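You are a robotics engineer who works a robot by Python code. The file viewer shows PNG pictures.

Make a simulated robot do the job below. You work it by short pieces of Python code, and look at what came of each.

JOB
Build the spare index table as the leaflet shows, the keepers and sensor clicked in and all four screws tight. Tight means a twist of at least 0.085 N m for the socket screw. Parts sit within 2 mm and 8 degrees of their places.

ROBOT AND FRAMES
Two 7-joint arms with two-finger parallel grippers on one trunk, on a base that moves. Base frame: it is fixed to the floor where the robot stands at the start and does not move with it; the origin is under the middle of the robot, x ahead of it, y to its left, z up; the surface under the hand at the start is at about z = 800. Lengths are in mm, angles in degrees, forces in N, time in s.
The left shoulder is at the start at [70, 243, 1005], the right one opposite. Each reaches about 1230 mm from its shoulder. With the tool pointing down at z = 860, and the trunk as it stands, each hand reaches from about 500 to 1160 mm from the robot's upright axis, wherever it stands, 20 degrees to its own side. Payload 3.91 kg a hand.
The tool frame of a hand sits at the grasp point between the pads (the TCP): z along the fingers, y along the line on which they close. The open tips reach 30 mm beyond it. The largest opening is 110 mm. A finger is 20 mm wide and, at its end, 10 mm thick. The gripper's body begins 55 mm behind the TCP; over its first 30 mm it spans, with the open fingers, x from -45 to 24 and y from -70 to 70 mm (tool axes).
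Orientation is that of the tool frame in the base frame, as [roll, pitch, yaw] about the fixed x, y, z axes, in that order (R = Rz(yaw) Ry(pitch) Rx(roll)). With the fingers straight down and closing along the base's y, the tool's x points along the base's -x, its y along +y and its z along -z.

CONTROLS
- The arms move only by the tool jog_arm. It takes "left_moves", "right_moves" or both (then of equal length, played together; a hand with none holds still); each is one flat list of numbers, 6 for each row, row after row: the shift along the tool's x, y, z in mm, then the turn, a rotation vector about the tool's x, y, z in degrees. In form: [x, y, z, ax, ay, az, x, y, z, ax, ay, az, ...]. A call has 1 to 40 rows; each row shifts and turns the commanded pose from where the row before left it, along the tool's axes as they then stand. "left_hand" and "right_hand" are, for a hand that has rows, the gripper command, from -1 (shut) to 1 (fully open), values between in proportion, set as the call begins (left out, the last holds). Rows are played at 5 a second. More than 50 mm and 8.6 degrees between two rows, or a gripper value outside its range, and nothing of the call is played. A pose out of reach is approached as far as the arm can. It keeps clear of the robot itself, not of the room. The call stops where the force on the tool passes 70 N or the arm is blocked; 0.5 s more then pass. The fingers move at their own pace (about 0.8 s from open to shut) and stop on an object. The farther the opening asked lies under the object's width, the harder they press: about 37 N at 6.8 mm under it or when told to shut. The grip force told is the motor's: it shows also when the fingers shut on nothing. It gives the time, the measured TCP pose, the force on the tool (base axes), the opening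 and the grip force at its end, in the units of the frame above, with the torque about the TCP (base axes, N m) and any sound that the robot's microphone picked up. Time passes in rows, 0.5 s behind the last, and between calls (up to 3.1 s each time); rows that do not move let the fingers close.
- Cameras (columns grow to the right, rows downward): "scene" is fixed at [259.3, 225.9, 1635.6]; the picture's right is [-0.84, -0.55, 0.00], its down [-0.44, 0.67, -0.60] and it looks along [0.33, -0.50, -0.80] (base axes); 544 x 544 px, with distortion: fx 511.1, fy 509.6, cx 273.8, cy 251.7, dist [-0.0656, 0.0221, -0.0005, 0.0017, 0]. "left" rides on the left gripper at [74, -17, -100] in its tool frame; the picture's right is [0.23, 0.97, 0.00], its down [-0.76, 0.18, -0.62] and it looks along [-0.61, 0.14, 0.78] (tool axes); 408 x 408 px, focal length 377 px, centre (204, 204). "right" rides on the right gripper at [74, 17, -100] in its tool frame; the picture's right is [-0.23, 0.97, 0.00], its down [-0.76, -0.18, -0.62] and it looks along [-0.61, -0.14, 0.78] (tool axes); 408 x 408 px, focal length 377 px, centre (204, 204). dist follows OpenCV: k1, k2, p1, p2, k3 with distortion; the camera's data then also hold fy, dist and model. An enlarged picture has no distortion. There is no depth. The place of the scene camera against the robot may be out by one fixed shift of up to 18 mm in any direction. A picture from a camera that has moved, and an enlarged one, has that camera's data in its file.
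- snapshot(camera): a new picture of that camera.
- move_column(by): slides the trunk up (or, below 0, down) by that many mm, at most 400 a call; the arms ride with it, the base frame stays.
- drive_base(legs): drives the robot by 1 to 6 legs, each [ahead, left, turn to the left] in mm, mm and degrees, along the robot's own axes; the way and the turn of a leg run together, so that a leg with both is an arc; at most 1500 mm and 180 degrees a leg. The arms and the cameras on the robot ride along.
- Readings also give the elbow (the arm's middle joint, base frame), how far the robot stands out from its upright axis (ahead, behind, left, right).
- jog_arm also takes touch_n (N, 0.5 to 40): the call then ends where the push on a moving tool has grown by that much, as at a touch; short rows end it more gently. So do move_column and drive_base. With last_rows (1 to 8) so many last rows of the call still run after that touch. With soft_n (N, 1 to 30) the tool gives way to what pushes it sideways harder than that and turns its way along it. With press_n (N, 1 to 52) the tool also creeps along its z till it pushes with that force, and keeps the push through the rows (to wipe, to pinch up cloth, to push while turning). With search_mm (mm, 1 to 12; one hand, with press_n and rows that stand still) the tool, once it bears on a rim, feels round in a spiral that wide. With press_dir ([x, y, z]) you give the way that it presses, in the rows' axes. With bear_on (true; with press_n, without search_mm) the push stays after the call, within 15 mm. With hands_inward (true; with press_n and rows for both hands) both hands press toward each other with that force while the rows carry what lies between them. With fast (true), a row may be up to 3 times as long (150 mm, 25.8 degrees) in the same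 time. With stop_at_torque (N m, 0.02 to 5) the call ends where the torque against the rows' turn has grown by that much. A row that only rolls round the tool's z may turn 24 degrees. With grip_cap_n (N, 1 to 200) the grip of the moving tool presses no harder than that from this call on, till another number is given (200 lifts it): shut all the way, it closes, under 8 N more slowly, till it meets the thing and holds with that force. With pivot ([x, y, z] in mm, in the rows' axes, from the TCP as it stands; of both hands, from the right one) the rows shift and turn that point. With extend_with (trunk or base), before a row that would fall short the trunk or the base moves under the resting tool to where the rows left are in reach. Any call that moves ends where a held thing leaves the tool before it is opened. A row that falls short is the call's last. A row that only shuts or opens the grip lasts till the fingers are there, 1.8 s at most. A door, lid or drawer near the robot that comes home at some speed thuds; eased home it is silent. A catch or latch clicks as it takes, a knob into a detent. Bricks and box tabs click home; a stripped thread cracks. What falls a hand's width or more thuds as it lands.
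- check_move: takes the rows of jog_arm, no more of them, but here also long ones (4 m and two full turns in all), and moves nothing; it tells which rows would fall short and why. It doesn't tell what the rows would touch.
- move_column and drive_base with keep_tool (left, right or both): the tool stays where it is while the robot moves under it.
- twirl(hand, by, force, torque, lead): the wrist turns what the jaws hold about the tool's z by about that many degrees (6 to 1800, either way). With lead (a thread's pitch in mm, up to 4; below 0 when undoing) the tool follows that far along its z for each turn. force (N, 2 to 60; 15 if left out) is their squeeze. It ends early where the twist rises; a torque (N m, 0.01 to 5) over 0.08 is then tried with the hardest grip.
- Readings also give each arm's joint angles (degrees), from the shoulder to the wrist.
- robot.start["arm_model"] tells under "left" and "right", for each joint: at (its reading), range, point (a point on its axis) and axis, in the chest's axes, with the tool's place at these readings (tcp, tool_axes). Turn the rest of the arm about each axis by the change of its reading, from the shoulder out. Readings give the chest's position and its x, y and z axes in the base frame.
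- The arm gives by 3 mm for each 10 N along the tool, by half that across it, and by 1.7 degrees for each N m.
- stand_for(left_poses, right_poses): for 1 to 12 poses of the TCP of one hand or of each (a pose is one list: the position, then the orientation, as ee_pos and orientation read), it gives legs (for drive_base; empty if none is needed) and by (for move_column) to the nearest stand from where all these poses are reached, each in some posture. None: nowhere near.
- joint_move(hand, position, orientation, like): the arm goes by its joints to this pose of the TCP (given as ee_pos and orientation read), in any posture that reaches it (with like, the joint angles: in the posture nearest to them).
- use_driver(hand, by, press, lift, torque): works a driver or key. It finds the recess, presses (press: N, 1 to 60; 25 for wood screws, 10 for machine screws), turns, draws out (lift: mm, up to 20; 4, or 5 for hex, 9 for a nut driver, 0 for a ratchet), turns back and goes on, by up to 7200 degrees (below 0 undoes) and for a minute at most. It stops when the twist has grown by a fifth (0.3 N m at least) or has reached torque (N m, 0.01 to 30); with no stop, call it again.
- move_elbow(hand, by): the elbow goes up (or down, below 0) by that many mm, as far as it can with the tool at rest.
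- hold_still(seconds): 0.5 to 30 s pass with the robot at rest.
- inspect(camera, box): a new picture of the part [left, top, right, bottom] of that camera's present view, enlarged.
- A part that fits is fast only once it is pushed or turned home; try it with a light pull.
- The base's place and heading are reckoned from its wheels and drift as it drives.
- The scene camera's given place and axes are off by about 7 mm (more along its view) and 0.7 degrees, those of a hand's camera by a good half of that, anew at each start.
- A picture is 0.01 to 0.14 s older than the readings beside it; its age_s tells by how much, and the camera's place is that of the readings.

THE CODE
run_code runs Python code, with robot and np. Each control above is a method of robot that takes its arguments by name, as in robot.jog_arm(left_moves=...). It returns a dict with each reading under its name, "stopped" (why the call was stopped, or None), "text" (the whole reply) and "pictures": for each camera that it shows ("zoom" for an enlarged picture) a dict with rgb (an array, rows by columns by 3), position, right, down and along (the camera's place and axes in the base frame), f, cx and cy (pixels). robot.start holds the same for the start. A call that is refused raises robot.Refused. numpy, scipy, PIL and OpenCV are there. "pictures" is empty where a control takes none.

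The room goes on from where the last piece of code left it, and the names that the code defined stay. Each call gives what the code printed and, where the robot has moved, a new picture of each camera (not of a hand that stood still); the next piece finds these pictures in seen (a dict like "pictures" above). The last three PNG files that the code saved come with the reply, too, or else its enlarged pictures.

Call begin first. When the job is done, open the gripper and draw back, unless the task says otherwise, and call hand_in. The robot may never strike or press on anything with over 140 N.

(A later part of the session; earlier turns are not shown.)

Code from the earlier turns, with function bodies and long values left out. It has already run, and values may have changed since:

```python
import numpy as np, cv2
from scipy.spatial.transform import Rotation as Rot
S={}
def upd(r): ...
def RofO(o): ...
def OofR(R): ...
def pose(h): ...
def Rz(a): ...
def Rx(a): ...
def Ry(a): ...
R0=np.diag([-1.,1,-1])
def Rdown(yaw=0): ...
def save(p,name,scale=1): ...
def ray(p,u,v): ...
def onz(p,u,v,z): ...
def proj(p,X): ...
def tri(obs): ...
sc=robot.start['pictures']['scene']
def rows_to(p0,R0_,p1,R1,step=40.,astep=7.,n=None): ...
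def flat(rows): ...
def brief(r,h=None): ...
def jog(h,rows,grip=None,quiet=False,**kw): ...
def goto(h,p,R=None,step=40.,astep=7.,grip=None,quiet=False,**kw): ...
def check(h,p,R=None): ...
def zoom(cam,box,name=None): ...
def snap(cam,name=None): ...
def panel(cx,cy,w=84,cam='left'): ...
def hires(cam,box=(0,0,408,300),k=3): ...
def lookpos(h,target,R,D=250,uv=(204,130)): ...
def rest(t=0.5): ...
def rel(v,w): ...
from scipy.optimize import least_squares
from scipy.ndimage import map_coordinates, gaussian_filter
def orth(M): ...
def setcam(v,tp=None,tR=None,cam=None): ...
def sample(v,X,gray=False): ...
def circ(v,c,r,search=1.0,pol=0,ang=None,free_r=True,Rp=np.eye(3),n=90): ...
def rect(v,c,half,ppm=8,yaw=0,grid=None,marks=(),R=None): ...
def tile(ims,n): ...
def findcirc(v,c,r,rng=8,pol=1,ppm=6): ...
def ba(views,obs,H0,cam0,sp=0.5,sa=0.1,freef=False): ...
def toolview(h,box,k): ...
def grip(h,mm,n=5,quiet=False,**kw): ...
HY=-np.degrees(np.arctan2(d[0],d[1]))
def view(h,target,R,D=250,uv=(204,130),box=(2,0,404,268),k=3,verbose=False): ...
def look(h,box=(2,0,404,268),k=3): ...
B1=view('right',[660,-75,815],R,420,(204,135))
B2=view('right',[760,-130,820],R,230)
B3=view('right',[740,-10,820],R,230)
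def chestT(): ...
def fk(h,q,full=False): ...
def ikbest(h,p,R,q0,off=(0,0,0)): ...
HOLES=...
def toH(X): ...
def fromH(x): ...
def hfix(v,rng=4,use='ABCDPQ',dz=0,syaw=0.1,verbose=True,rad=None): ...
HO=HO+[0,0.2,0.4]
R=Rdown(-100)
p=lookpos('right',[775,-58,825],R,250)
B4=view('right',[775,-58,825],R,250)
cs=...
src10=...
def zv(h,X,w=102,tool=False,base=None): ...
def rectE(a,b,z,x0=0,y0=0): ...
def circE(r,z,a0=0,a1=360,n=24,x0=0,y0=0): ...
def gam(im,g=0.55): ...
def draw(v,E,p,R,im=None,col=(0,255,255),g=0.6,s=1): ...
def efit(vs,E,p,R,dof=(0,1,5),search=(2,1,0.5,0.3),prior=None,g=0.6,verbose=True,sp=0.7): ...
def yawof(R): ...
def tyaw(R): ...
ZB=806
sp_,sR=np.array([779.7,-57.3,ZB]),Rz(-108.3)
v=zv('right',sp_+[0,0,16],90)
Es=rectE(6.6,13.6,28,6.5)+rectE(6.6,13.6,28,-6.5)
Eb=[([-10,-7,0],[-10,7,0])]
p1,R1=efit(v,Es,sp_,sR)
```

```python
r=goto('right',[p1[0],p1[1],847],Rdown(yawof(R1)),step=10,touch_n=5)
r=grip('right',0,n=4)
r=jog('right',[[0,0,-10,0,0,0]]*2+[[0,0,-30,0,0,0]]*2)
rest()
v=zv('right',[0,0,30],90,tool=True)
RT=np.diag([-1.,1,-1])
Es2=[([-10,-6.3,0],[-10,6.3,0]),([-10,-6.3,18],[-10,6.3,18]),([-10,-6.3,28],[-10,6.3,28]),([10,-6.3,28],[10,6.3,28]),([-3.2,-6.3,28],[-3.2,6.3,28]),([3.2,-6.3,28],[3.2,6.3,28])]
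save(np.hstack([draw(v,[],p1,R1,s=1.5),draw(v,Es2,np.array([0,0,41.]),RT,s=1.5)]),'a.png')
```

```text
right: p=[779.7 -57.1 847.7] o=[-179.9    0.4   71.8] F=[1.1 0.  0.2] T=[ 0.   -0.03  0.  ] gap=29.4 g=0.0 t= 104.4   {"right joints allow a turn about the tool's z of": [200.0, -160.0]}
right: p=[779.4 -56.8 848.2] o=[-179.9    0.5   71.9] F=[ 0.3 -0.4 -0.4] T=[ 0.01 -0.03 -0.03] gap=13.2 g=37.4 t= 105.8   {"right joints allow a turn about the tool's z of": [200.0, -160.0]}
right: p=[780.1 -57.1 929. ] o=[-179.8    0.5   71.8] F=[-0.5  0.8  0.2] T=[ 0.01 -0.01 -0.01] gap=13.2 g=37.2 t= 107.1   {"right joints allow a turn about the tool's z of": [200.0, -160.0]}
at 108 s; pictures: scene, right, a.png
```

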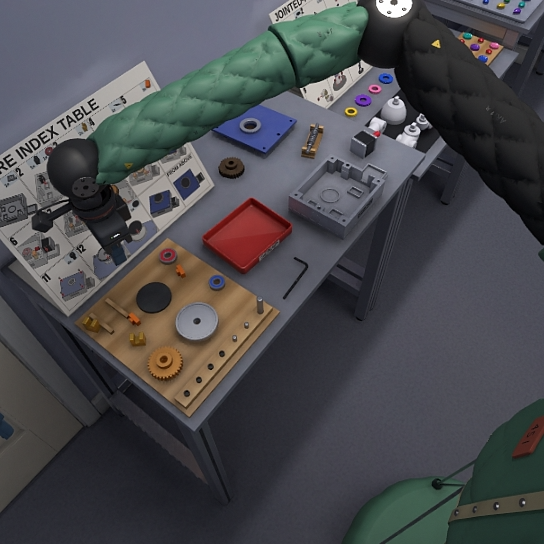

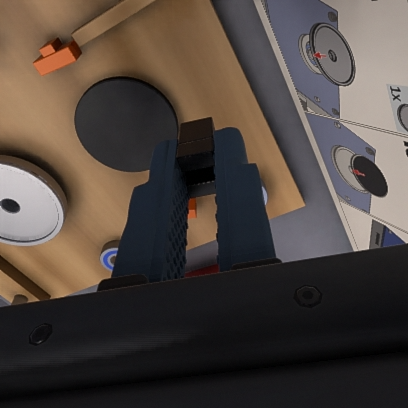

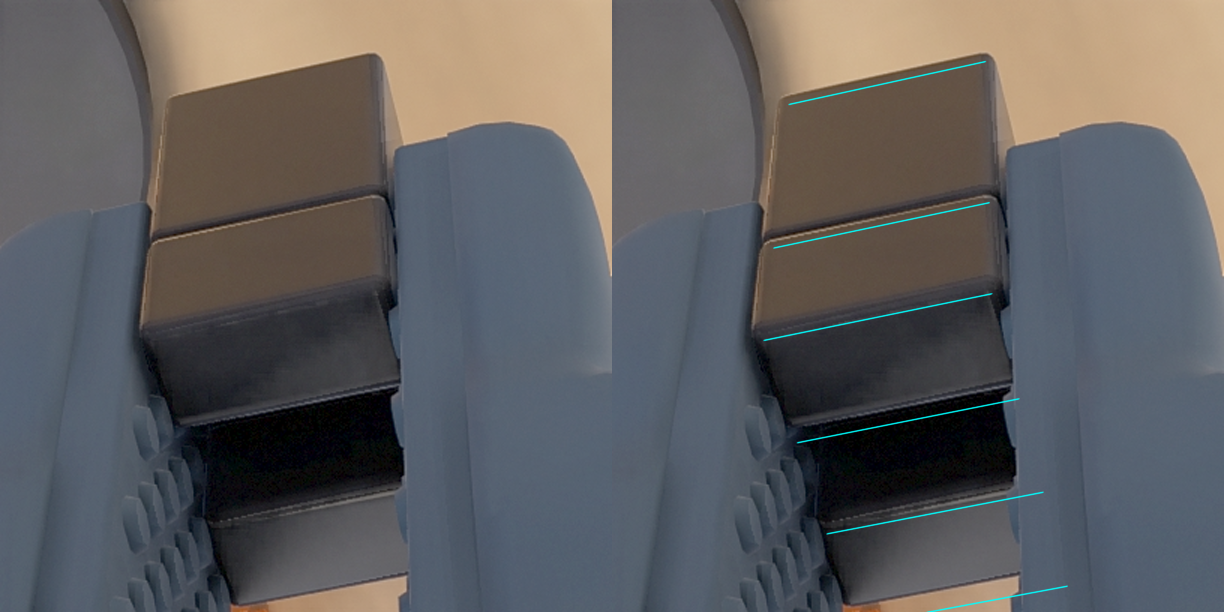

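```python
src11=r'''
def hlook(h='right',use='ABCDPQ',dz=0,rng=3,verbose=True,rad=None,wait=0.5,w=60):
    """fix the tool pose from enlarged pictures of the visible holes"""
    if wait: rest(wait)
    tp,tR=pose(h); n=setcam(dict(f=377.1,cx=204,cy=204,cam=h),tp,tR); ob=[]
    for k in use:
        x,r0=HOLES[k]; r0=(rad or {}).get(k,r0); X=fromH(np.array(x)+[0,0,dz]); u,vv=proj(n,X)[0]
        if not(6<u<402 and 6<vv<298-u*0.14): continue
        v=zv(h,X,w); c,s=findcirc(v,X,r0,rng)
        f=circ(v,c,r0,0.5,pol=1) if s>0.4 else None
        if f and f[2]>0.65 and abs(f[1]-r0)<0.35: ob.append((k,X,proj(n,f[0])[0]))
    if not ob: print('no holes'); return None
    def fn(e):
        w=dict(f=377.1,cx=204,cy=204,cam=h)
        setcam(w,tp+e[:3],Rot.from_rotvec(e[3:],degrees=True).as_matrix()@tR)
        return np.r_[np.ravel([(proj(w,X)[0]-uv)/0.06 for k,X,uv in ob]),e/[1.5,1.5,0.6,0.08,0.08,0.12]]
    s=least_squares(fn,np.zeros(6),loss='soft_l1',f_scale=3); e=s.x
    p=tp+e[:3]; R=Rot.from_rotvec(e[3:],degrees=True).as_matrix()@tR
    if verbose: print('holes',''.join(o[0] for o in ob),'corr',e,'rms',round(float(np.sqrt(np.mean(s.fun[:-6]**2))),2),'tcpH',toH(p),'tilt',Rot.from_matrix(Rz(HY).T@R@R0.T).as_rotvec(degrees=True))
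    return p,R
def gorel(h,cur,p,R,step=40.,astep=7.,grip=None,quiet=False,n=None,**kw):
    return jog(h,rows_to(cur[0],cur[1],p,R,step,astep,n),grip,quiet,**kw)
def down(h,d,step=2.,d_world=(0,0,-1),**kw):
    R=pose(h)[1]; n=int(np.ceil(abs(d)/step)); return jog(h,[list(R.T@np.array(d_world,float)*d/n)+[0,0,0]]*n,**kw)
'''
open('lib.py','a').write(src11); exec(src11)
goto('right',[640,-300,960],Rdown(-50),quiet=True)
RH=Rdown(HY)
goto('right',fromH([30,48,90]),RH,quiet=True)
c=hlook()
gorel('right',c,fromH([30,48,50]),RH,step=20,quiet=True)
c=hlook()
gorel('right',c,fromH([30,48,17]),RH,step=10,touch_n=4)
c=hlook()
v=zv('right',fromH([30,48,-26]),110,base=c)
EP=rectE(26.6,20.6,6)+rectE(20.6,14.6,4.5)
im=draw(v,EP,fromH([30,48,-36]),Rz(HY),s=1.5); draw(v,rectE(20,14,0),c[0]+c[1]@[0,0,42],c[1],im,(255,255,0),s=1.5)
save(np.hstack([draw(v,[],p1,R1,s=1.5),im]),'a.png')
```

```text
holes D corr [-0.54  0.09 -0.05  0.    0.   -0.01] rms 0.01 tcpH [29.79 48.28 91.62] tilt [-0.2  0.   0.3]
holes DP corr [-0.01 -0.51 -0.1   0.02  0.01 -0.16] rms 0.08 tcpH [29.86 47.69 49.37] tilt [ 0.22  0.21 -0.25]
right: p=[ 585.6 -421.2  863.4] o=[-179.8    0.   176.2] F=[-0.3  0.1  0. ] T=[-0.02 -0.02 -0.01] gap=13.2 g=37.3 t= 116.2   {"right joints allow a turn about the tool's z of": [300.0, -40.0]}
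holes P corr [ 0.73  0.5   0.05  0.   -0.   -0.  ] rms 0.01 tcpH [30.29 47.92 16.32] tilt [-0.1  0.  -0.2]
at 117 s; pictures: scene, right, a.png
```

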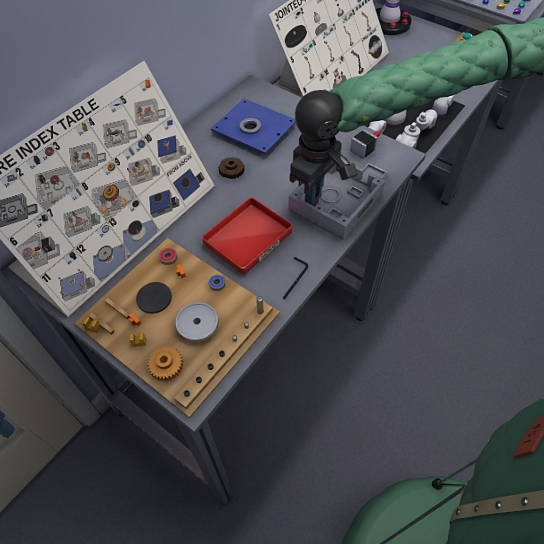

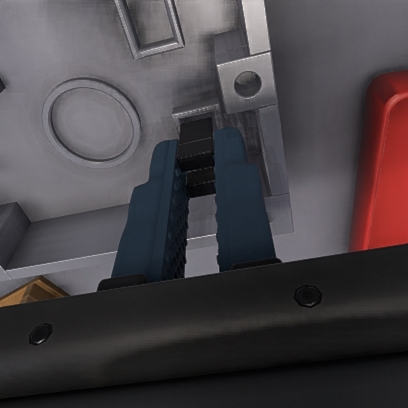

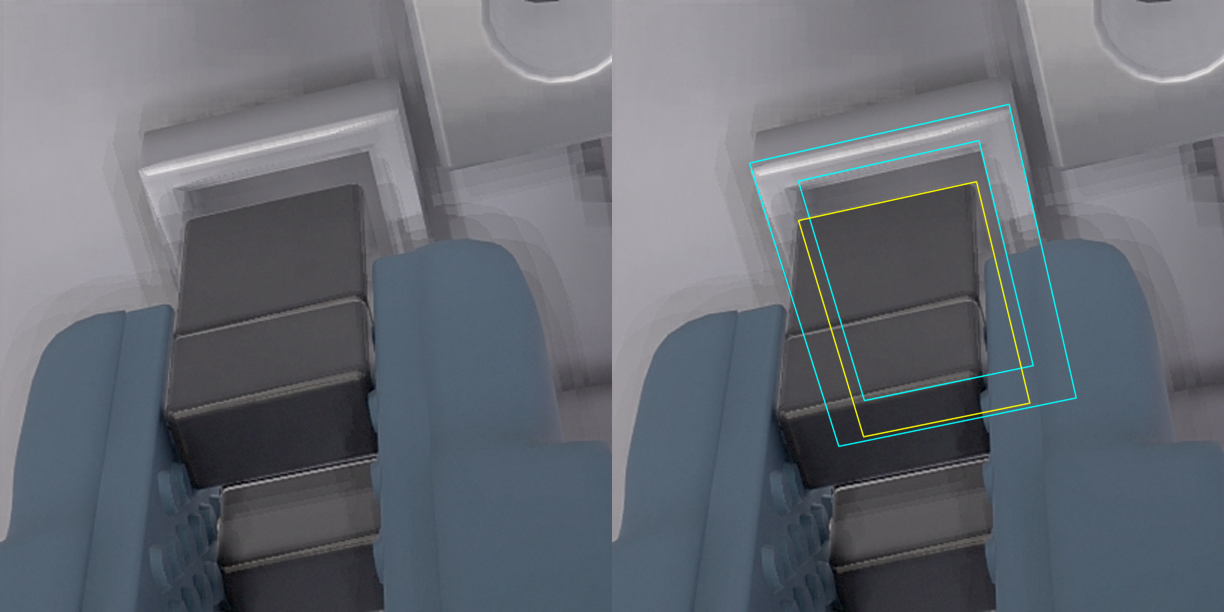

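```python
r=down('right',12,step=0.7,touch_n=5); print(toH(pose('right')[0])); print(r['text'][-400:])
c=hlook(); print(S['right_contact_force'])
v=zv('right',fromH([30,48,-26]),110,base=c); save(gam(v['rgb'],0.7),'a.png',1.5)
```

```text
right: p=[ 587.3 -420.6  853. ] o=[-179.8    0.3  176.2] F=[ 1.3 -1.   3.9] T=[-0.01 -0.21 -0.01] gap=13.2 g=37.2 t= 120.5   {"right joints allow a turn about the tool's z of": [290.0, -40.0], 'heard': 'snap'}
[31.15 48.08  5.78]
66.6, -116.2, 119.2, -87.9, 78.8, -125.5]
right_elbow: [238.6, -777.9, 1140.6]
right joints allow a turn about the tool's z of: [290.0, -40.0]
trunk travel left (down, up): [-522.0, 418.0]
robot x, y, heading: [-70.8, -51.1, -0.1]
stands out: [716.0, 270.0, 801.0, 818.0]
chest position: [-59.8, -49.7, 1072.8]
chest axes: [[1.0, 0.0002, -0.0074], [-0.0002, 1.0, 0.0], [0.0074, 0.0, 1.0]]
heard: snap
holes P corr [-0.72 -0.05 -0.05 -0.   -0.    0.  ] rms 0.0 tcpH [30.53 48.19  5.83] tilt [-0.   -0.4  -0.19]
[1.6, 0.2, 3.6]
at 121 s; pictures: scene, right, a.png
```

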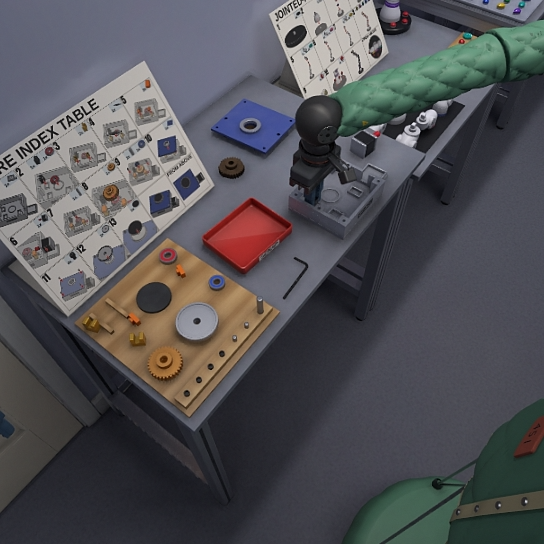

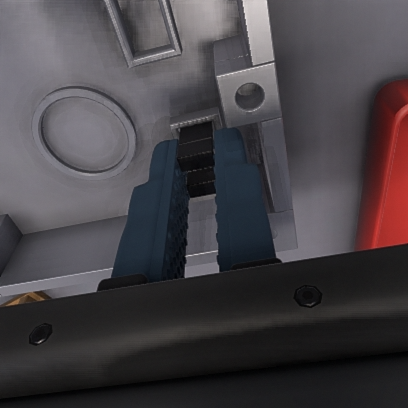

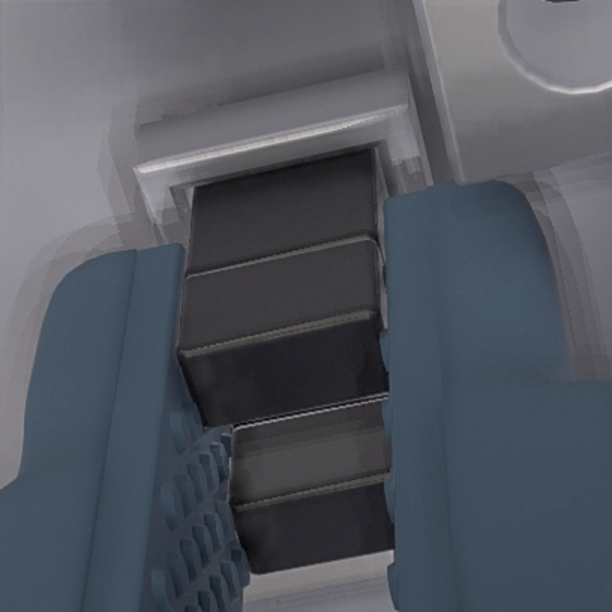

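```python
r=down('right',3,step=0.5,touch_n=10); print(toH(pose('right')[0]))
for i in range(10):
    r=jog('right',[[0,0,-0.6,0,0,0]]+[[0]*6]*3,quiet=True); F=r['right_contact_force']; print(F,toH(pose('right')[0]),r.get('heard'))
    if F[2]<-1.0: break
```

```text
right: p=[ 587.4 -420.5  853.1] o=[-180.     0.4  176.2] F=[-2.4  0.7 10.2] T=[ 0.02 -0.07 -0.02] gap=13.2 g=37.1 t= 122.5   {"right joints allow a turn about the tool's z of": [290.0, -40.0]}
[31.25 48.18  5.88]
[-0.9, -1.9, 11.4] [31.24 48.28  5.88] None
[-1.0, -0.8, 9.0] [31.24 48.28  5.88] None
[-0.1, -1.8, 8.5] [31.24 48.28  5.88] None
[-0.1, -0.9, 5.2] [31.24 48.28  5.88] None
[-0.1, -1.3, 3.4] [31.24 48.28  5.88] None
[-0.1, -0.5, 3.7] [31.24 48.28  5.88] None
[1.2, -1.4, -0.3] [31.24 48.28  5.88] None
[1.2, -0.9, -1.9] [31.24 48.28  5.88] None
at 130 s; pictures: scene
```

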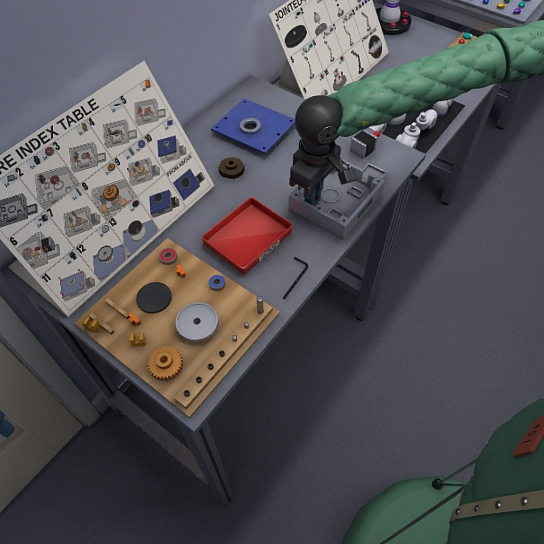

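```python
jog('right',[[0,0,0.6,0,0,0]],quiet=True)
grip('right',19,n=3)
jog('right',[[0,0,-10,0,0,0]]*2+[[0,0,-35,0,0,0]]*3,quiet=True)
goto('right',[757.8,-148.2,880],Rdown(0),grip=52/55-1)
rest()
v=zv('right',[757.8,-148.2,815],120)
for z in (816,817,818):
    print(z,circ(v,findcirc(v,[757.8,-148.2,z],14.5,4,pol=1)[0],14.5,1))
save(rect(v,[757.8,-148.2,817],24,12,grid=5),'a.png')
for vv in (B2,B4): print(circ(vv,findcirc(vv,[757.8,-148.2,817],14.5,4,pol=1)[0],14.5,1))
```

```text
right: p=[ 586.9 -420.3  852.7] o=[-179.9    0.2  176.8] F=[-0.5  0.6 -1.3] T=[0.03 0.02 0.  ] gap=19.5 g=0.1 t= 131.5   {"right joints allow a turn about the tool's z of": [290.0, -40.0]}
right: p=[ 759.8 -148.1  882.7] o=[-179.8   -0.2  179.5] F=[ 0.2 -0.1  0.2] T=[ 0.02 -0.02  0.  ] gap=52.1 g=0.0 t= 136.1   {"right joints allow a turn about the tool's z of": [300.0, -50.0]}
816 (array([ 757.98, -149.42,  816.  ]), np.float64(15.144184205002782), 1.0)
817 (array([ 757.53, -149.3 ,  817.  ]), np.float64(15.056536632396599), 1.0)
818 (array([ 757.08, -149.18,  818.  ]), np.float64(14.969371273605194), 1.0)
(array([ 758.52, -148.62,  817.  ]), np.float64(14.976407316452859), 1.0)
(array([ 757.49, -147.16,  817.  ]), np.float64(14.899326141580444), 1.0)
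at 137 s; pictures: scene, right, a.png
```

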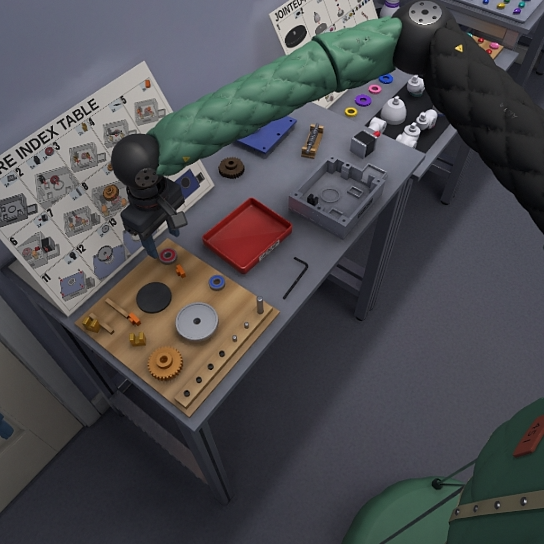

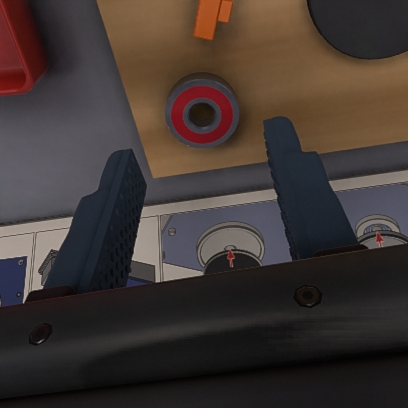

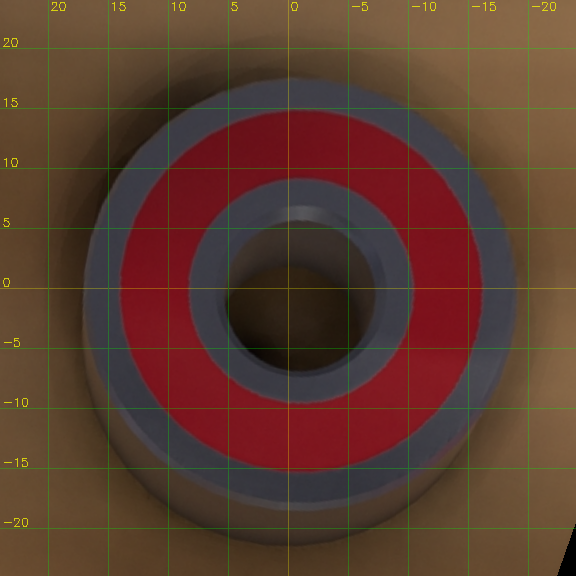

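```python
r=goto('right',[757.3,-149.2,862],Rdown(0),step=10,quiet=True)
r=goto('right',[757.3,-149.2,841.5],Rdown(0),step=7,touch_n=5)
r=grip('right',0,n=4); zg=pose('right')[0][2]
r=jog('right',[[0,0,-10,0,0,0]]*2+[[0,0,-30,0,0,0]]*2)
rest()
v=zv('right',[0,0,25],130,tool=True)
zt=zg-818; print(zt)
for z in (zt-1,zt,zt+1): print(circ(v,findcirc(v,[0,0,z],9.4,3,pol=-1)[0],9.4,0.7))
save(rect(v,[0,0,zt],24,12,grid=5,R=RT),'a.png')
```

```text
right: p=[ 759.2 -149.5  840.6] o=[180.    0.2 180. ] F=[ 0.5  0.3 -0.3] T=[-0.02 -0.02 -0.03] gap=52.1 g=0.0 t= 138.6   {"right joints allow a turn about the tool's z of": [300.0, -50.0]}
right: p=[ 759.2 -149.   840.6] o=[179.8  -0.2 180. ] F=[0.3 0.9 2.3] T=[-0.03 -0.03 -0.01] gap=33.9 g=37.1 t= 140.0   {"right joints allow a turn about the tool's z of": [300.0, -50.0]}
right: p=[ 758.5 -149.3  920.4] o=[179.7  -0.3 180. ] F=[0.  0.3 0.1] T=[ 0.03  0.02 -0.05] gap=33.9 g=36.7 t= 141.3   {"right joints allow a turn about the tool's z of": [310.0, -50.0]}
22.600000000000023
(array([ 1.41, -0.02, 21.6 ]), np.float64(9.248671834954553), 1.0)
(array([ 0.8 , -0.17, 22.6 ]), np.float64(9.320243964242115), 1.0)
(array([ 0.19, -0.33, 23.6 ]), np.float64(9.39474256965825), 1.0)
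at 142 s; pictures: scene, right, a.png
```

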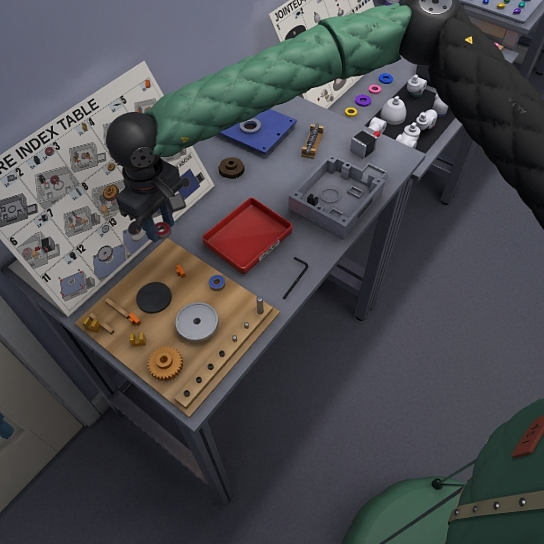

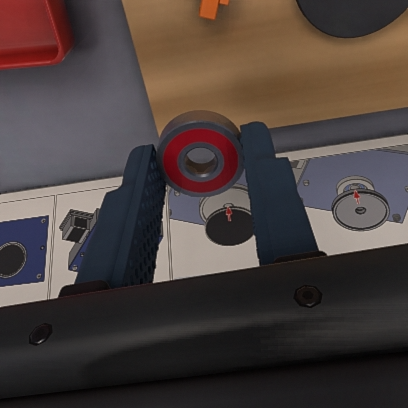

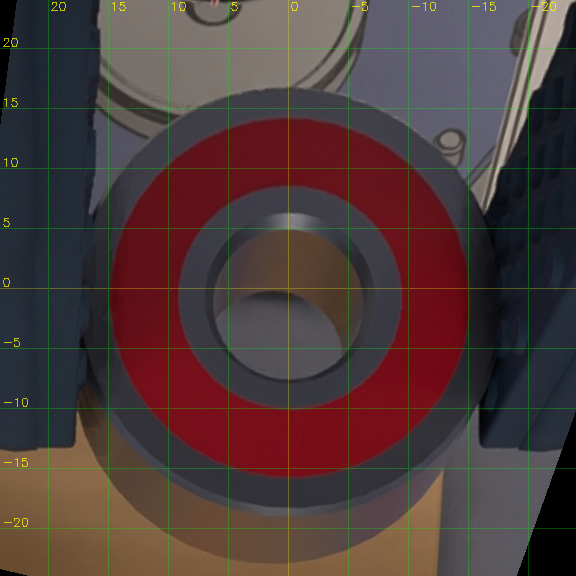

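```python
src12=r'''
def over(h,xH,off,R,zs,use='ABCDPQ',dz=0,rad=None):
    """bring the held point (tool coords off) over xH (housing xy) by way of the heights zs"""
    c=None
    for i,z in enumerate(zs):
        tgt=fromH([xH[0],xH[1],z])-R@np.array(off,float)
        if i==0: r=goto(h,tgt,R,quiet=True)
        else: r=gorel(h,c,tgt,R,step=10,quiet=True,touch_n=4)
        if r['stopped']: print('STOP',r['stopped'],r[h+'_contact_force']); return hlook(h,use,dz,rad=rad) or pose(h)
        c=hlook(h,use,dz,verbose=False,rad=rad) or pose(h)
        print('held point at',toH(c[0]+c[1]@np.array(off,float)),'tilt',Rot.from_matrix(c[1]@R.T).as_rotvec(degrees=True),'corr',c[0]-pose(h)[0])
    return c
'''
open('lib.py','a').write(src12); exec(src12)
goto('right',[660,-320,950],Rdown(0),quiet=True)
off=[0.8,-0.17,34.6]
c=over('right',(16,0),off,RH,(50,5,-27))
v=zv('right',fromH([16,0,-28]),150,base=c)
im=draw(v,circE(22,4)+circE(19.5,4),fromH([16,0,-36]),Rz(HY),s=1.5); draw(v,circE(18.5,0),c[0]+c[1]@off,c[1],im,(255,255,0),s=1.5)
save(np.hstack([draw(v,[],p1,R1,s=1.5),im]),'a.png')
```

```text
held point at [17.02 -0.87 50.31] tilt [ 0.01 -0.05  0.14] corr [0.19 0.65 0.23]
held point at [15.85 -0.31  4.09] tilt [ 0.1  0.  -0.3] corr [-0.01  1.03 -1.28]
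held point at [ 15.64   0.07 -26.67] tilt [0.11 0.1  0.19] corr [-0.34  0.11 -1.15]
at 151 s; pictures: scene, right, a.png
```

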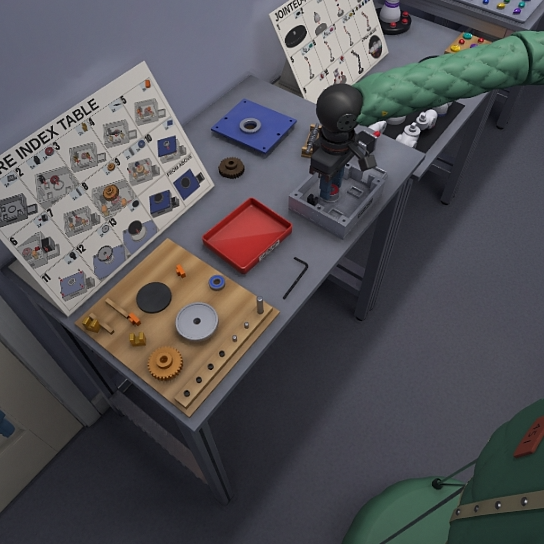

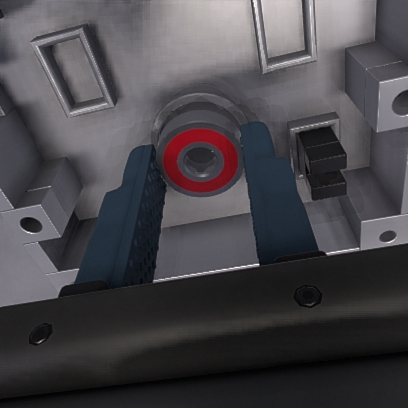

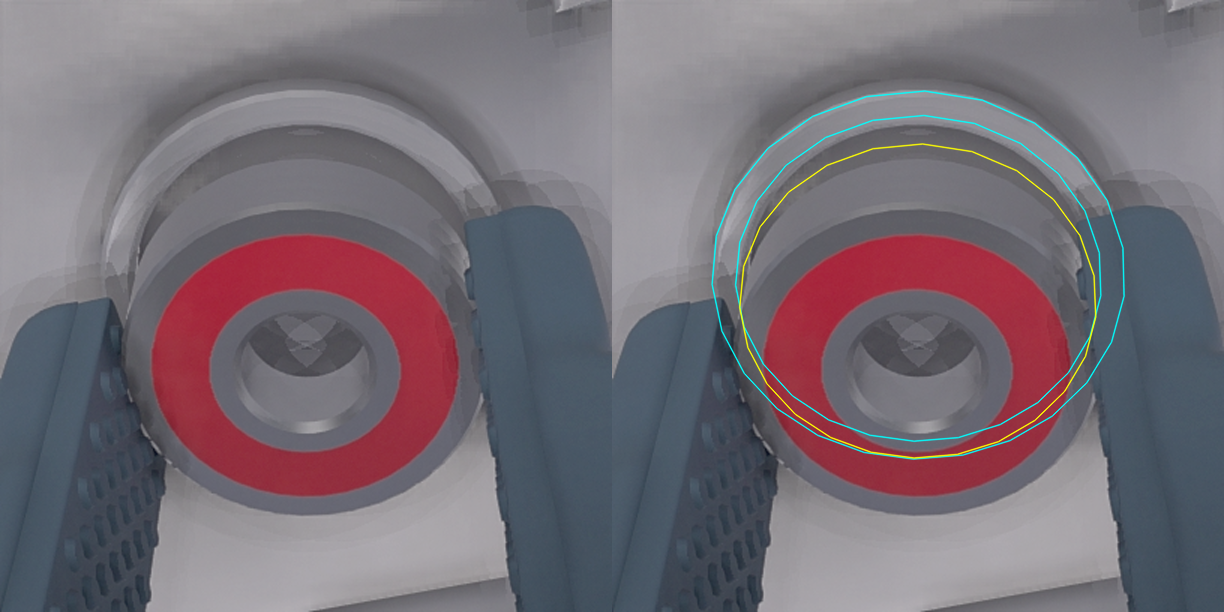

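```python
r=down('right',14,step=0.7,touch_n=6)
c=hlook(); print(S['right_contact_force'],'top of bearing',toH(c[0]+c[1]@[0.8,-.17,22.6]))
v=zv('right',fromH([16,0,-28]),150,base=c); save(gam(v['rgb'],0.7),'a.png',1.5)
```

```text
right: p=[ 570.8 -467.2  845.8] o=[179.9  -0.1 176.6] F=[ 2.  -0.9 -0.5] T=[ 0.   -0.03 -0.01] gap=33.9 g=36.9 t= 154.6 STOP: stopped in row 18 (right hand): the force on the tool changed by as much as was asked; the commanded pose now lies on the row's line, as far along as the tool got {"right joints allow a turn about the tool's z of": [300.0, -40.0], 'stopped in row 18 (right hand)': "the force on the tool changed by as much as was asked; the commanded pose now lies on the row's line, as far along as the tool got"}
holes Q corr [-1.28 -0.13 -0.13  0.   -0.   -0.01] rms 0.01 tcpH [16.35  0.32 -1.55] tilt [0.1 0.  0.2]
[1.9, -0.8, -1.4] top of bearing [ 15.55   0.19 -24.15]
at 155 s; pictures: scene, right, a.png
```

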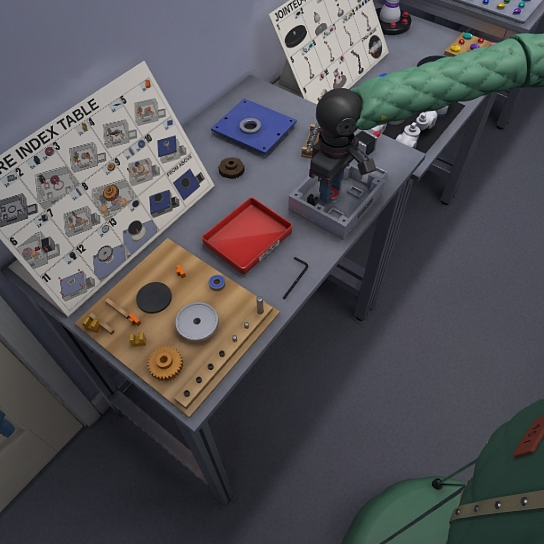

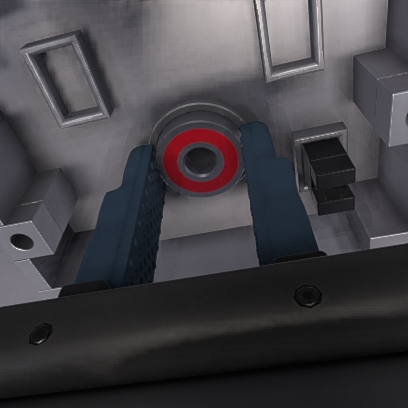

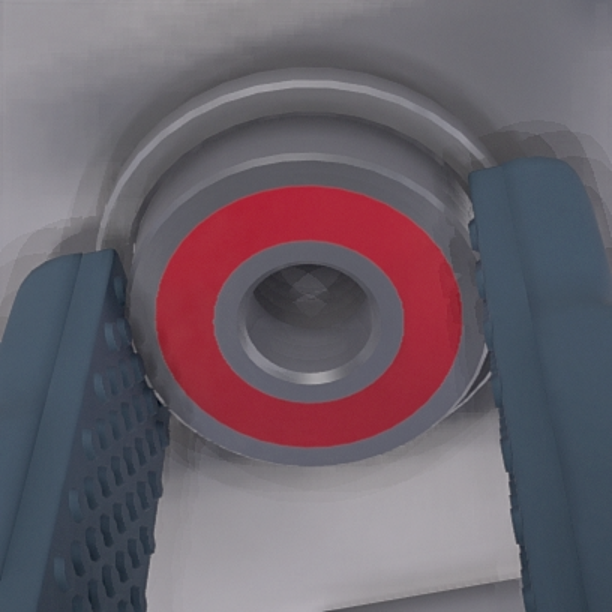

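```python
jog('right',[[0,0,-0.3,0,0,0]],quiet=True)
grip('right',42,n=4)
v=zv('right',[0,0,25],130,tool=True)
for z in (22.6,23.6,24.6): print(circ(v,findcirc(v,[0,0,z],9.4,3,pol=-1)[0],9.4,0.7))
jog('right',[[0,0,-10,0,0,0]]*2+[[0,0,-35,0,0,0]]*2,quiet=True)
def mv_circle(vs,c,r,pol=0,search=0.8):
    ob=[]
    for v in vs:
        cc=findcirc(v,c,r,2.5,pol=pol)[0] if pol else c
        f=circ(v,cc,r,search,pol=pol)
        if f: ob.append((v,*proj(v,f[0])[0]))
    return tri(ob)
vs=[]
for yaw in (0,-90):
    v=view('right',fromH([5,0,-15]),Rdown(yaw),270); hfix(v); vs.append(v)
X,e=mv_circle(vs,fromH([16,0,-25]),15,pol=0); print(toH(X),e)
save(np.hstack([v['rgb'][150:650,300:1000] for v in vs]),'a.png')
```

```text
right: p=[ 570.1 -468.   845.6] o=[179.9  -0.1 176.6] F=[-0.4 -0.3  0.9] T=[0.01 0.02 0.  ] gap=42.0 g=0.0 t= 157.2   {"right joints allow a turn about the tool's z of": [300.0, -40.0]}
(array([ 1.92, -0.06, 22.6 ]), np.float64(9.227118547088521), 1.0)
(array([ 1.32, -0.22, 23.6 ]), np.float64(9.298907560348272), 1.0)
(array([ 0.72, -0.38, 24.6 ]), np.float64(9.370283393489228), 1.0)
holes P corr [-0.77 -0.39 -0.06 -0.    0.    0.  ] rms 0.01 tcpH [-36.97   5.52 121.02]
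holes Q corr [ 0.46  1.29 -0.14  0.01 -0.    0.  ] rms 0.01 tcpH [ 10.4   42.85 120.14]
[ 15.78  -0.   -26.21] [0.19, 0.19]
at 163 s; pictures: scene, right, a.png
```

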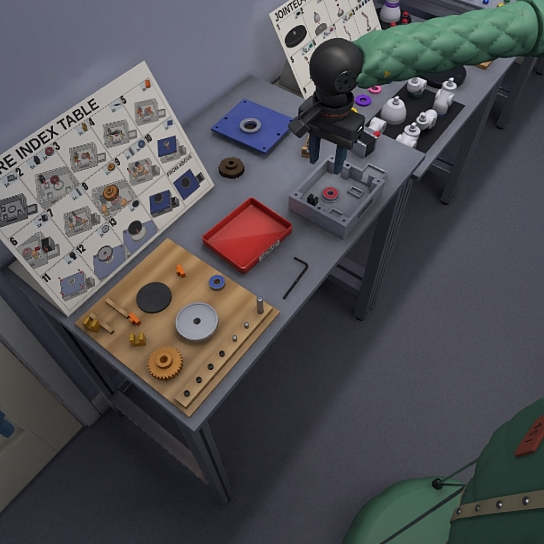

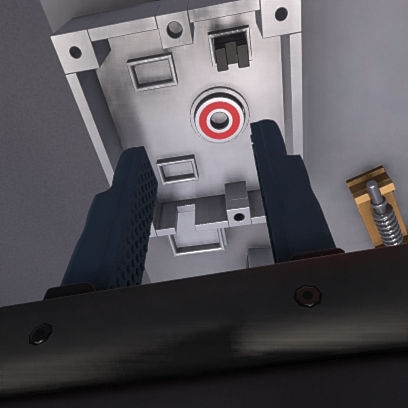

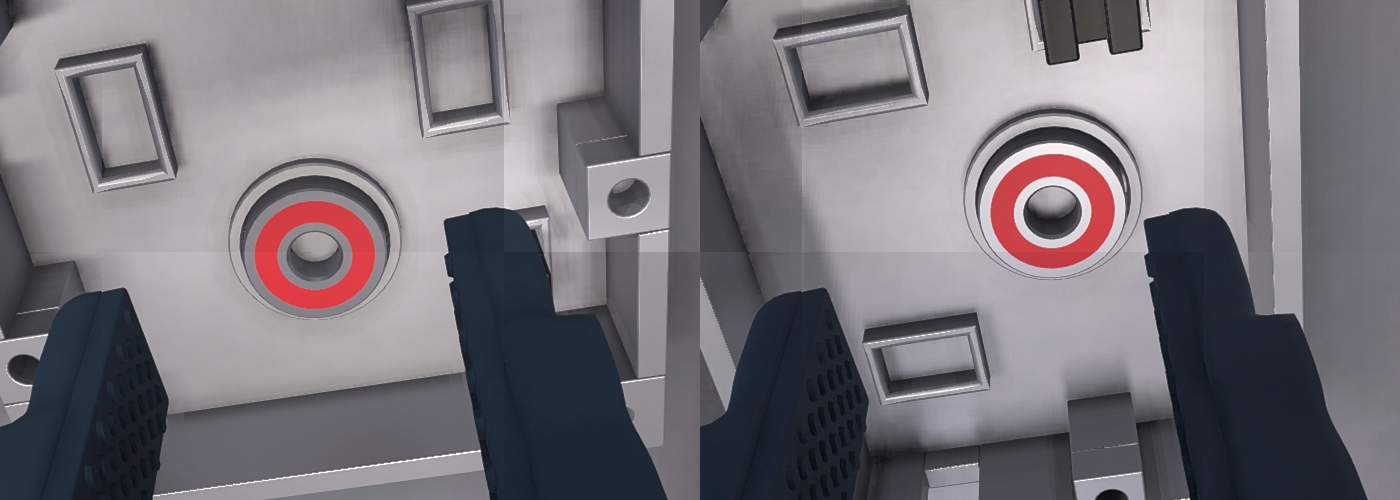

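```python
goto('right',[640,-250,980],Rdown(-20),grip=1,quiet=True)
B5=view('right',[725,35,820],Rdown(15),260); print(S['right_joint angles'],S['right_elbow'])
B6=view('right',[715,30,820],Rdown(-70),280); print(S['right_joint angles'],S['right_elbow'])
save(B5['rgb'][:700,200:1100],'a.png'); save(B6['rgb'][:700,200:1100],'b.png')
```

```text
[105.4, 19.3, -102.5, 96.2, -76.6, 80.9, -120.7] [507.0, -440.0, 1209.4]
[110.8, 13.2, -108.3, 89.7, -69.8, 77.3, -38.6] [506.0, -382.2, 1253.2]
at 174 s; pictures: scene, right, a.png, b.png
```

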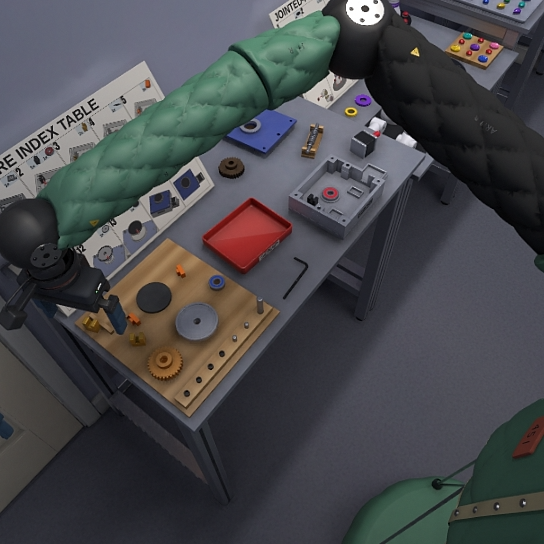

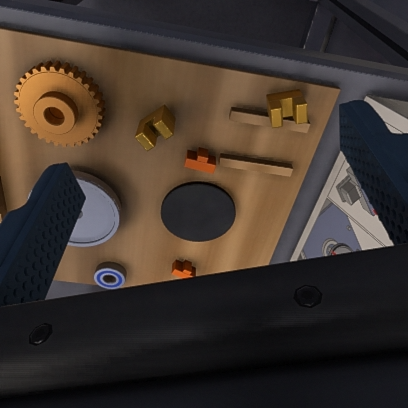

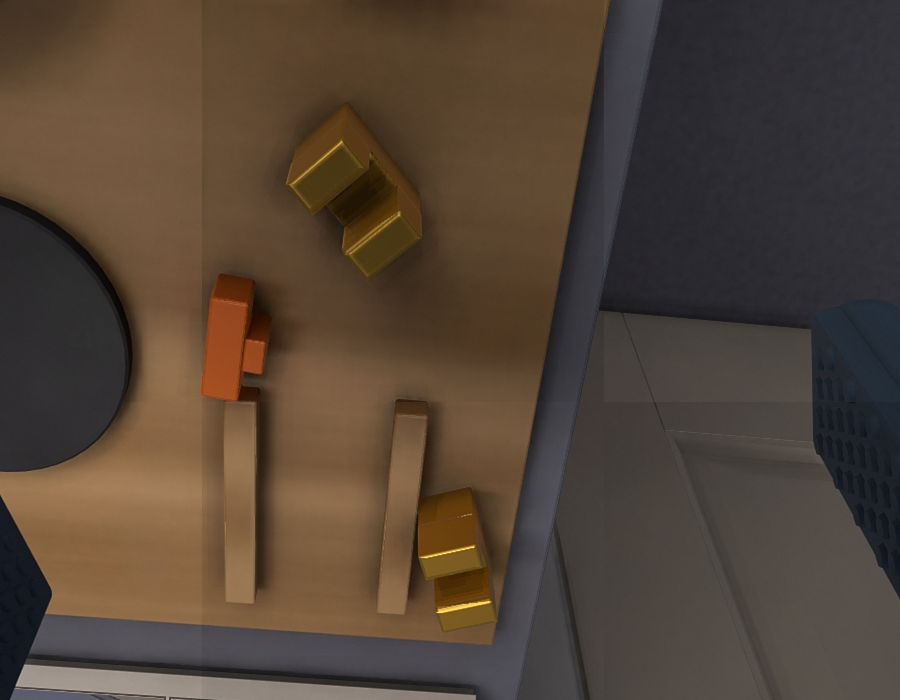

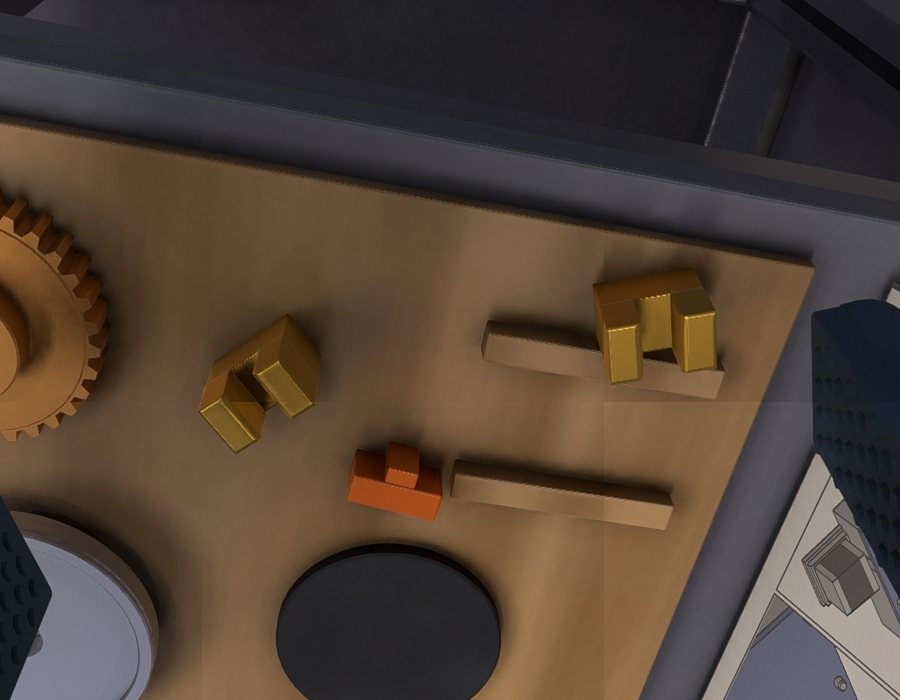

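```python
def t2(a,b,A=None,Bv=None,o=200): return tri([(A or B5,a[0]+o,a[1]),(Bv or B6,b[0]+o,b[1])])
S1=[t2(*x) for x in (((342,140),(199,411)),((287,185),(238,453)),((368,279),(315,402)),((422,238),(276,360)))]
S2=[t2(*x) for x in (((477,546),(609,329)),((421,559),(611,384)),((442,632),(717,368)),((497,622),(714,314)))]
SAD=[]
for SS in (S1,S2):
    P=np.array([s[0] for s in SS]); print(P,[s[1][0] for s in SS]); d=P[2]+P[3]-P[0]-P[1]; SAD.append((P.mean(0),np.degrees(np.arctan2(d[1],d[0])))); print(SAD[-1],np.linalg.norm(d)/2)
print('rail',t2((394,414),(483,359)),t2((377,612),(716,398)),t2((405,614),(724,371)))
print('rail2',t2((224,400),(451,495)),t2((225,602),(667,529)),t2((254,603),(672,506)))
print('board',t2((493,644),(814,268)))
print('k2',t2((202,395),(436,520)),t2((237,400),(442,497)),t2((211,298),(347,500)),t2((262,374),(420,465)))
```

```text
[[665.48  24.12 835.76]
 [674.38  13.55 834.81]
 [691.97  29.03 834.8 ]
 [682.76  39.38 836.55]] [0.64, 0.34, 0.55, 0.65]
(array([678.65,  26.52, 835.48]), np.float64(41.3878622714028)) 23.24402603319128
[[755.28  54.77 835.28]
 [758.62  41.98 836.12]
 [781.89  47.98 834.53]
 [777.09  61.12 836.05]] [0.3, 0.44, 0.28, 0.29]
(array([768.22,  51.46, 835.49]), np.float64(15.322022370659317)) 23.379236112759756
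rail (array([731.47,  35.11, 816.15]), [0.78, 0.78]) (array([790.33,  31.73, 816.41]), [0.32, 0.32]) (array([790.15,  39.22, 816.99]), [0.5, 0.5])
rail2 (array([728.89,  -4.08, 816.67]), [0.63, 0.63]) (array([788.25,  -8.15, 816.32]), [0.31, 0.31]) (array([787.49,  -0.34, 817.23]), [0.46, 0.46])
board (array([806.43,  64.14, 809.13]), [0.36, 0.36])
k2 (array([725.08,  -8.22, 822.45]), [0.24, 0.24]) (array([725.59,  -0.36, 823.41]), [0.23, 0.23]) (array([701.55,  -4.09, 823.72]), [0.52, 0.52]) (array([719.77,   5.79, 820.3 ]), [1.21, 1.21])
at 174 s; pictures: none, as the robot has not moved
```

```python
ESad=[([s*11.8,-6,28],[s*11.8,6,28]) for s in (1,-1)]+[([s*6.5,t*6.8,28],[s*11,t*6.8,28]) for s in (1,-1) for t in (1,-1)]+[([-11.8,-6,0],[-11.8,6,0])]
def hover_saddle(i):
    c,yaw=SAD[i]
    goto('right',[c[0],c[1],930],Rdown(yaw),grip=28/55-1,quiet=True)
    goto('right',[c[0],c[1],875],Rdown(yaw),step=15,quiet=True); rest()
    p0=np.array([c[0],c[1],807.5]); v=zv('right',p0+[0,0,16],100)
    p1,R1=efit(v,ESad,p0,Rz(yaw))
    save(np.hstack([draw(v,[],p1,R1,s=1.3),draw(v,ESad,p1,R1,s=1.3)]),'a.png'); return p1,R1
p1,R1=hover_saddle(0)
```

```text
fit dx [-0.   -1.85  0.    0.    0.   -1.24] inl 0.68 p [679.87  25.13 807.5 ] o [ 0.    0.   40.15]
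at 180 s; pictures: scene, right, a.png
```

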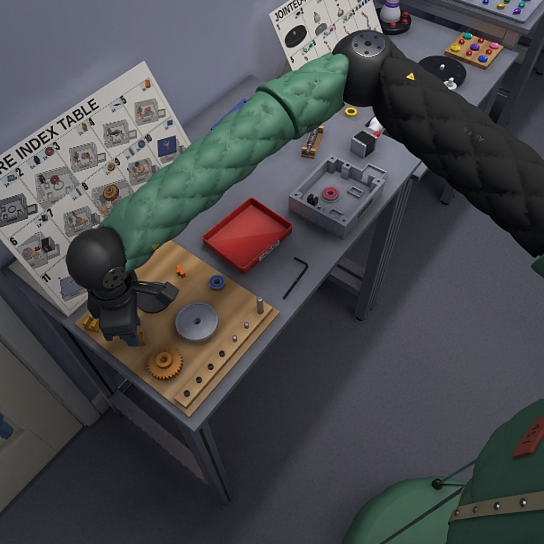

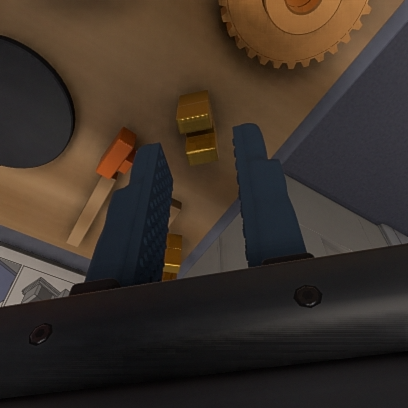

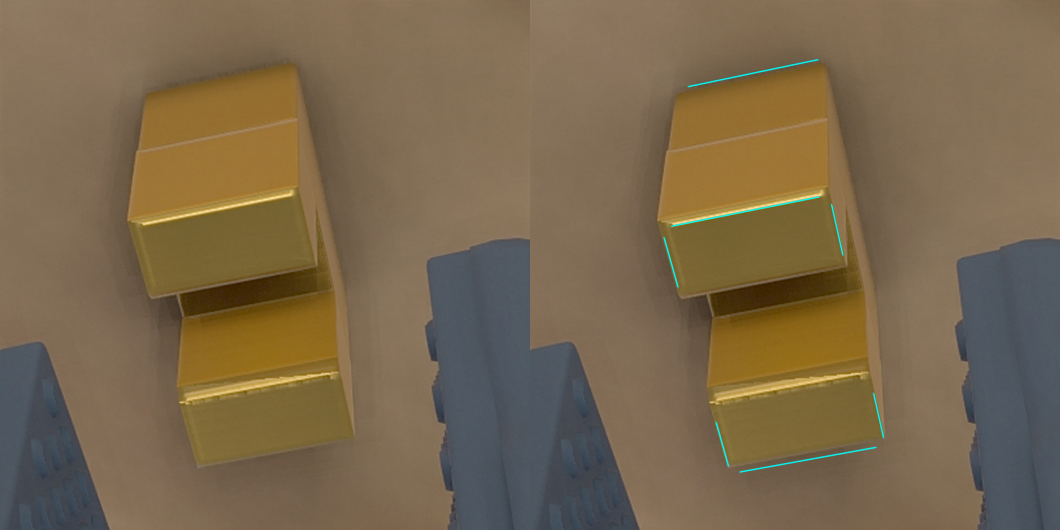

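```python
def pick_saddle(p1,R1):
    r=goto('right',[p1[0],p1[1],850.5],Rdown(yawof(R1)),step=7,touch_n=5)
    r=grip('right',0,n=4); zg=pose('right')[0][2]
    r=jog('right',[[0,0,-10,0,0,0]]*2+[[0,0,-30,0,0,0]]*2,quiet=True)
    rest(); return zv('right',[0,0,30],100,tool=True),zg
v,zg=pick_saddle(p1,R1)
E2=[([-12,-6,0],[-12,6,0]),([12,-6,27],[12,0,27]),([-12,-6,27],[-12,6,27]),([-12,-6,14],[-12,6,14])]
pt=np.array([0,0,zg-807.5])
save(np.hstack([draw(v,[],p1,R1,s=1.5),draw(v,E2,pt,RT,s=1.5)]),'a.png'); print(pt)
```

```text
right: p=[679.   25.2 850.8] o=[ 180.    -0.1 -140.1] F=[-0.4 -0.6  0. ] T=[-0.02 -0.03 -0.03] gap=28.3 g=0.0 t= 181.1   {"right joints allow a turn about the tool's z of": [340.0, -20.0]}
right: p=[679.2  25.5 851.1] o=[ 180.    -0.2 -140.1] F=[ 0.3 -0.2  0.4] T=[-0.01 -0.03  0.01] gap=13.2 g=36.8 t= 182.2   {"right joints allow a turn about the tool's z of": [340.0, -20.0]}
[ 0.   0.  43.6]
at 184 s; pictures: scene, right, a.png
```

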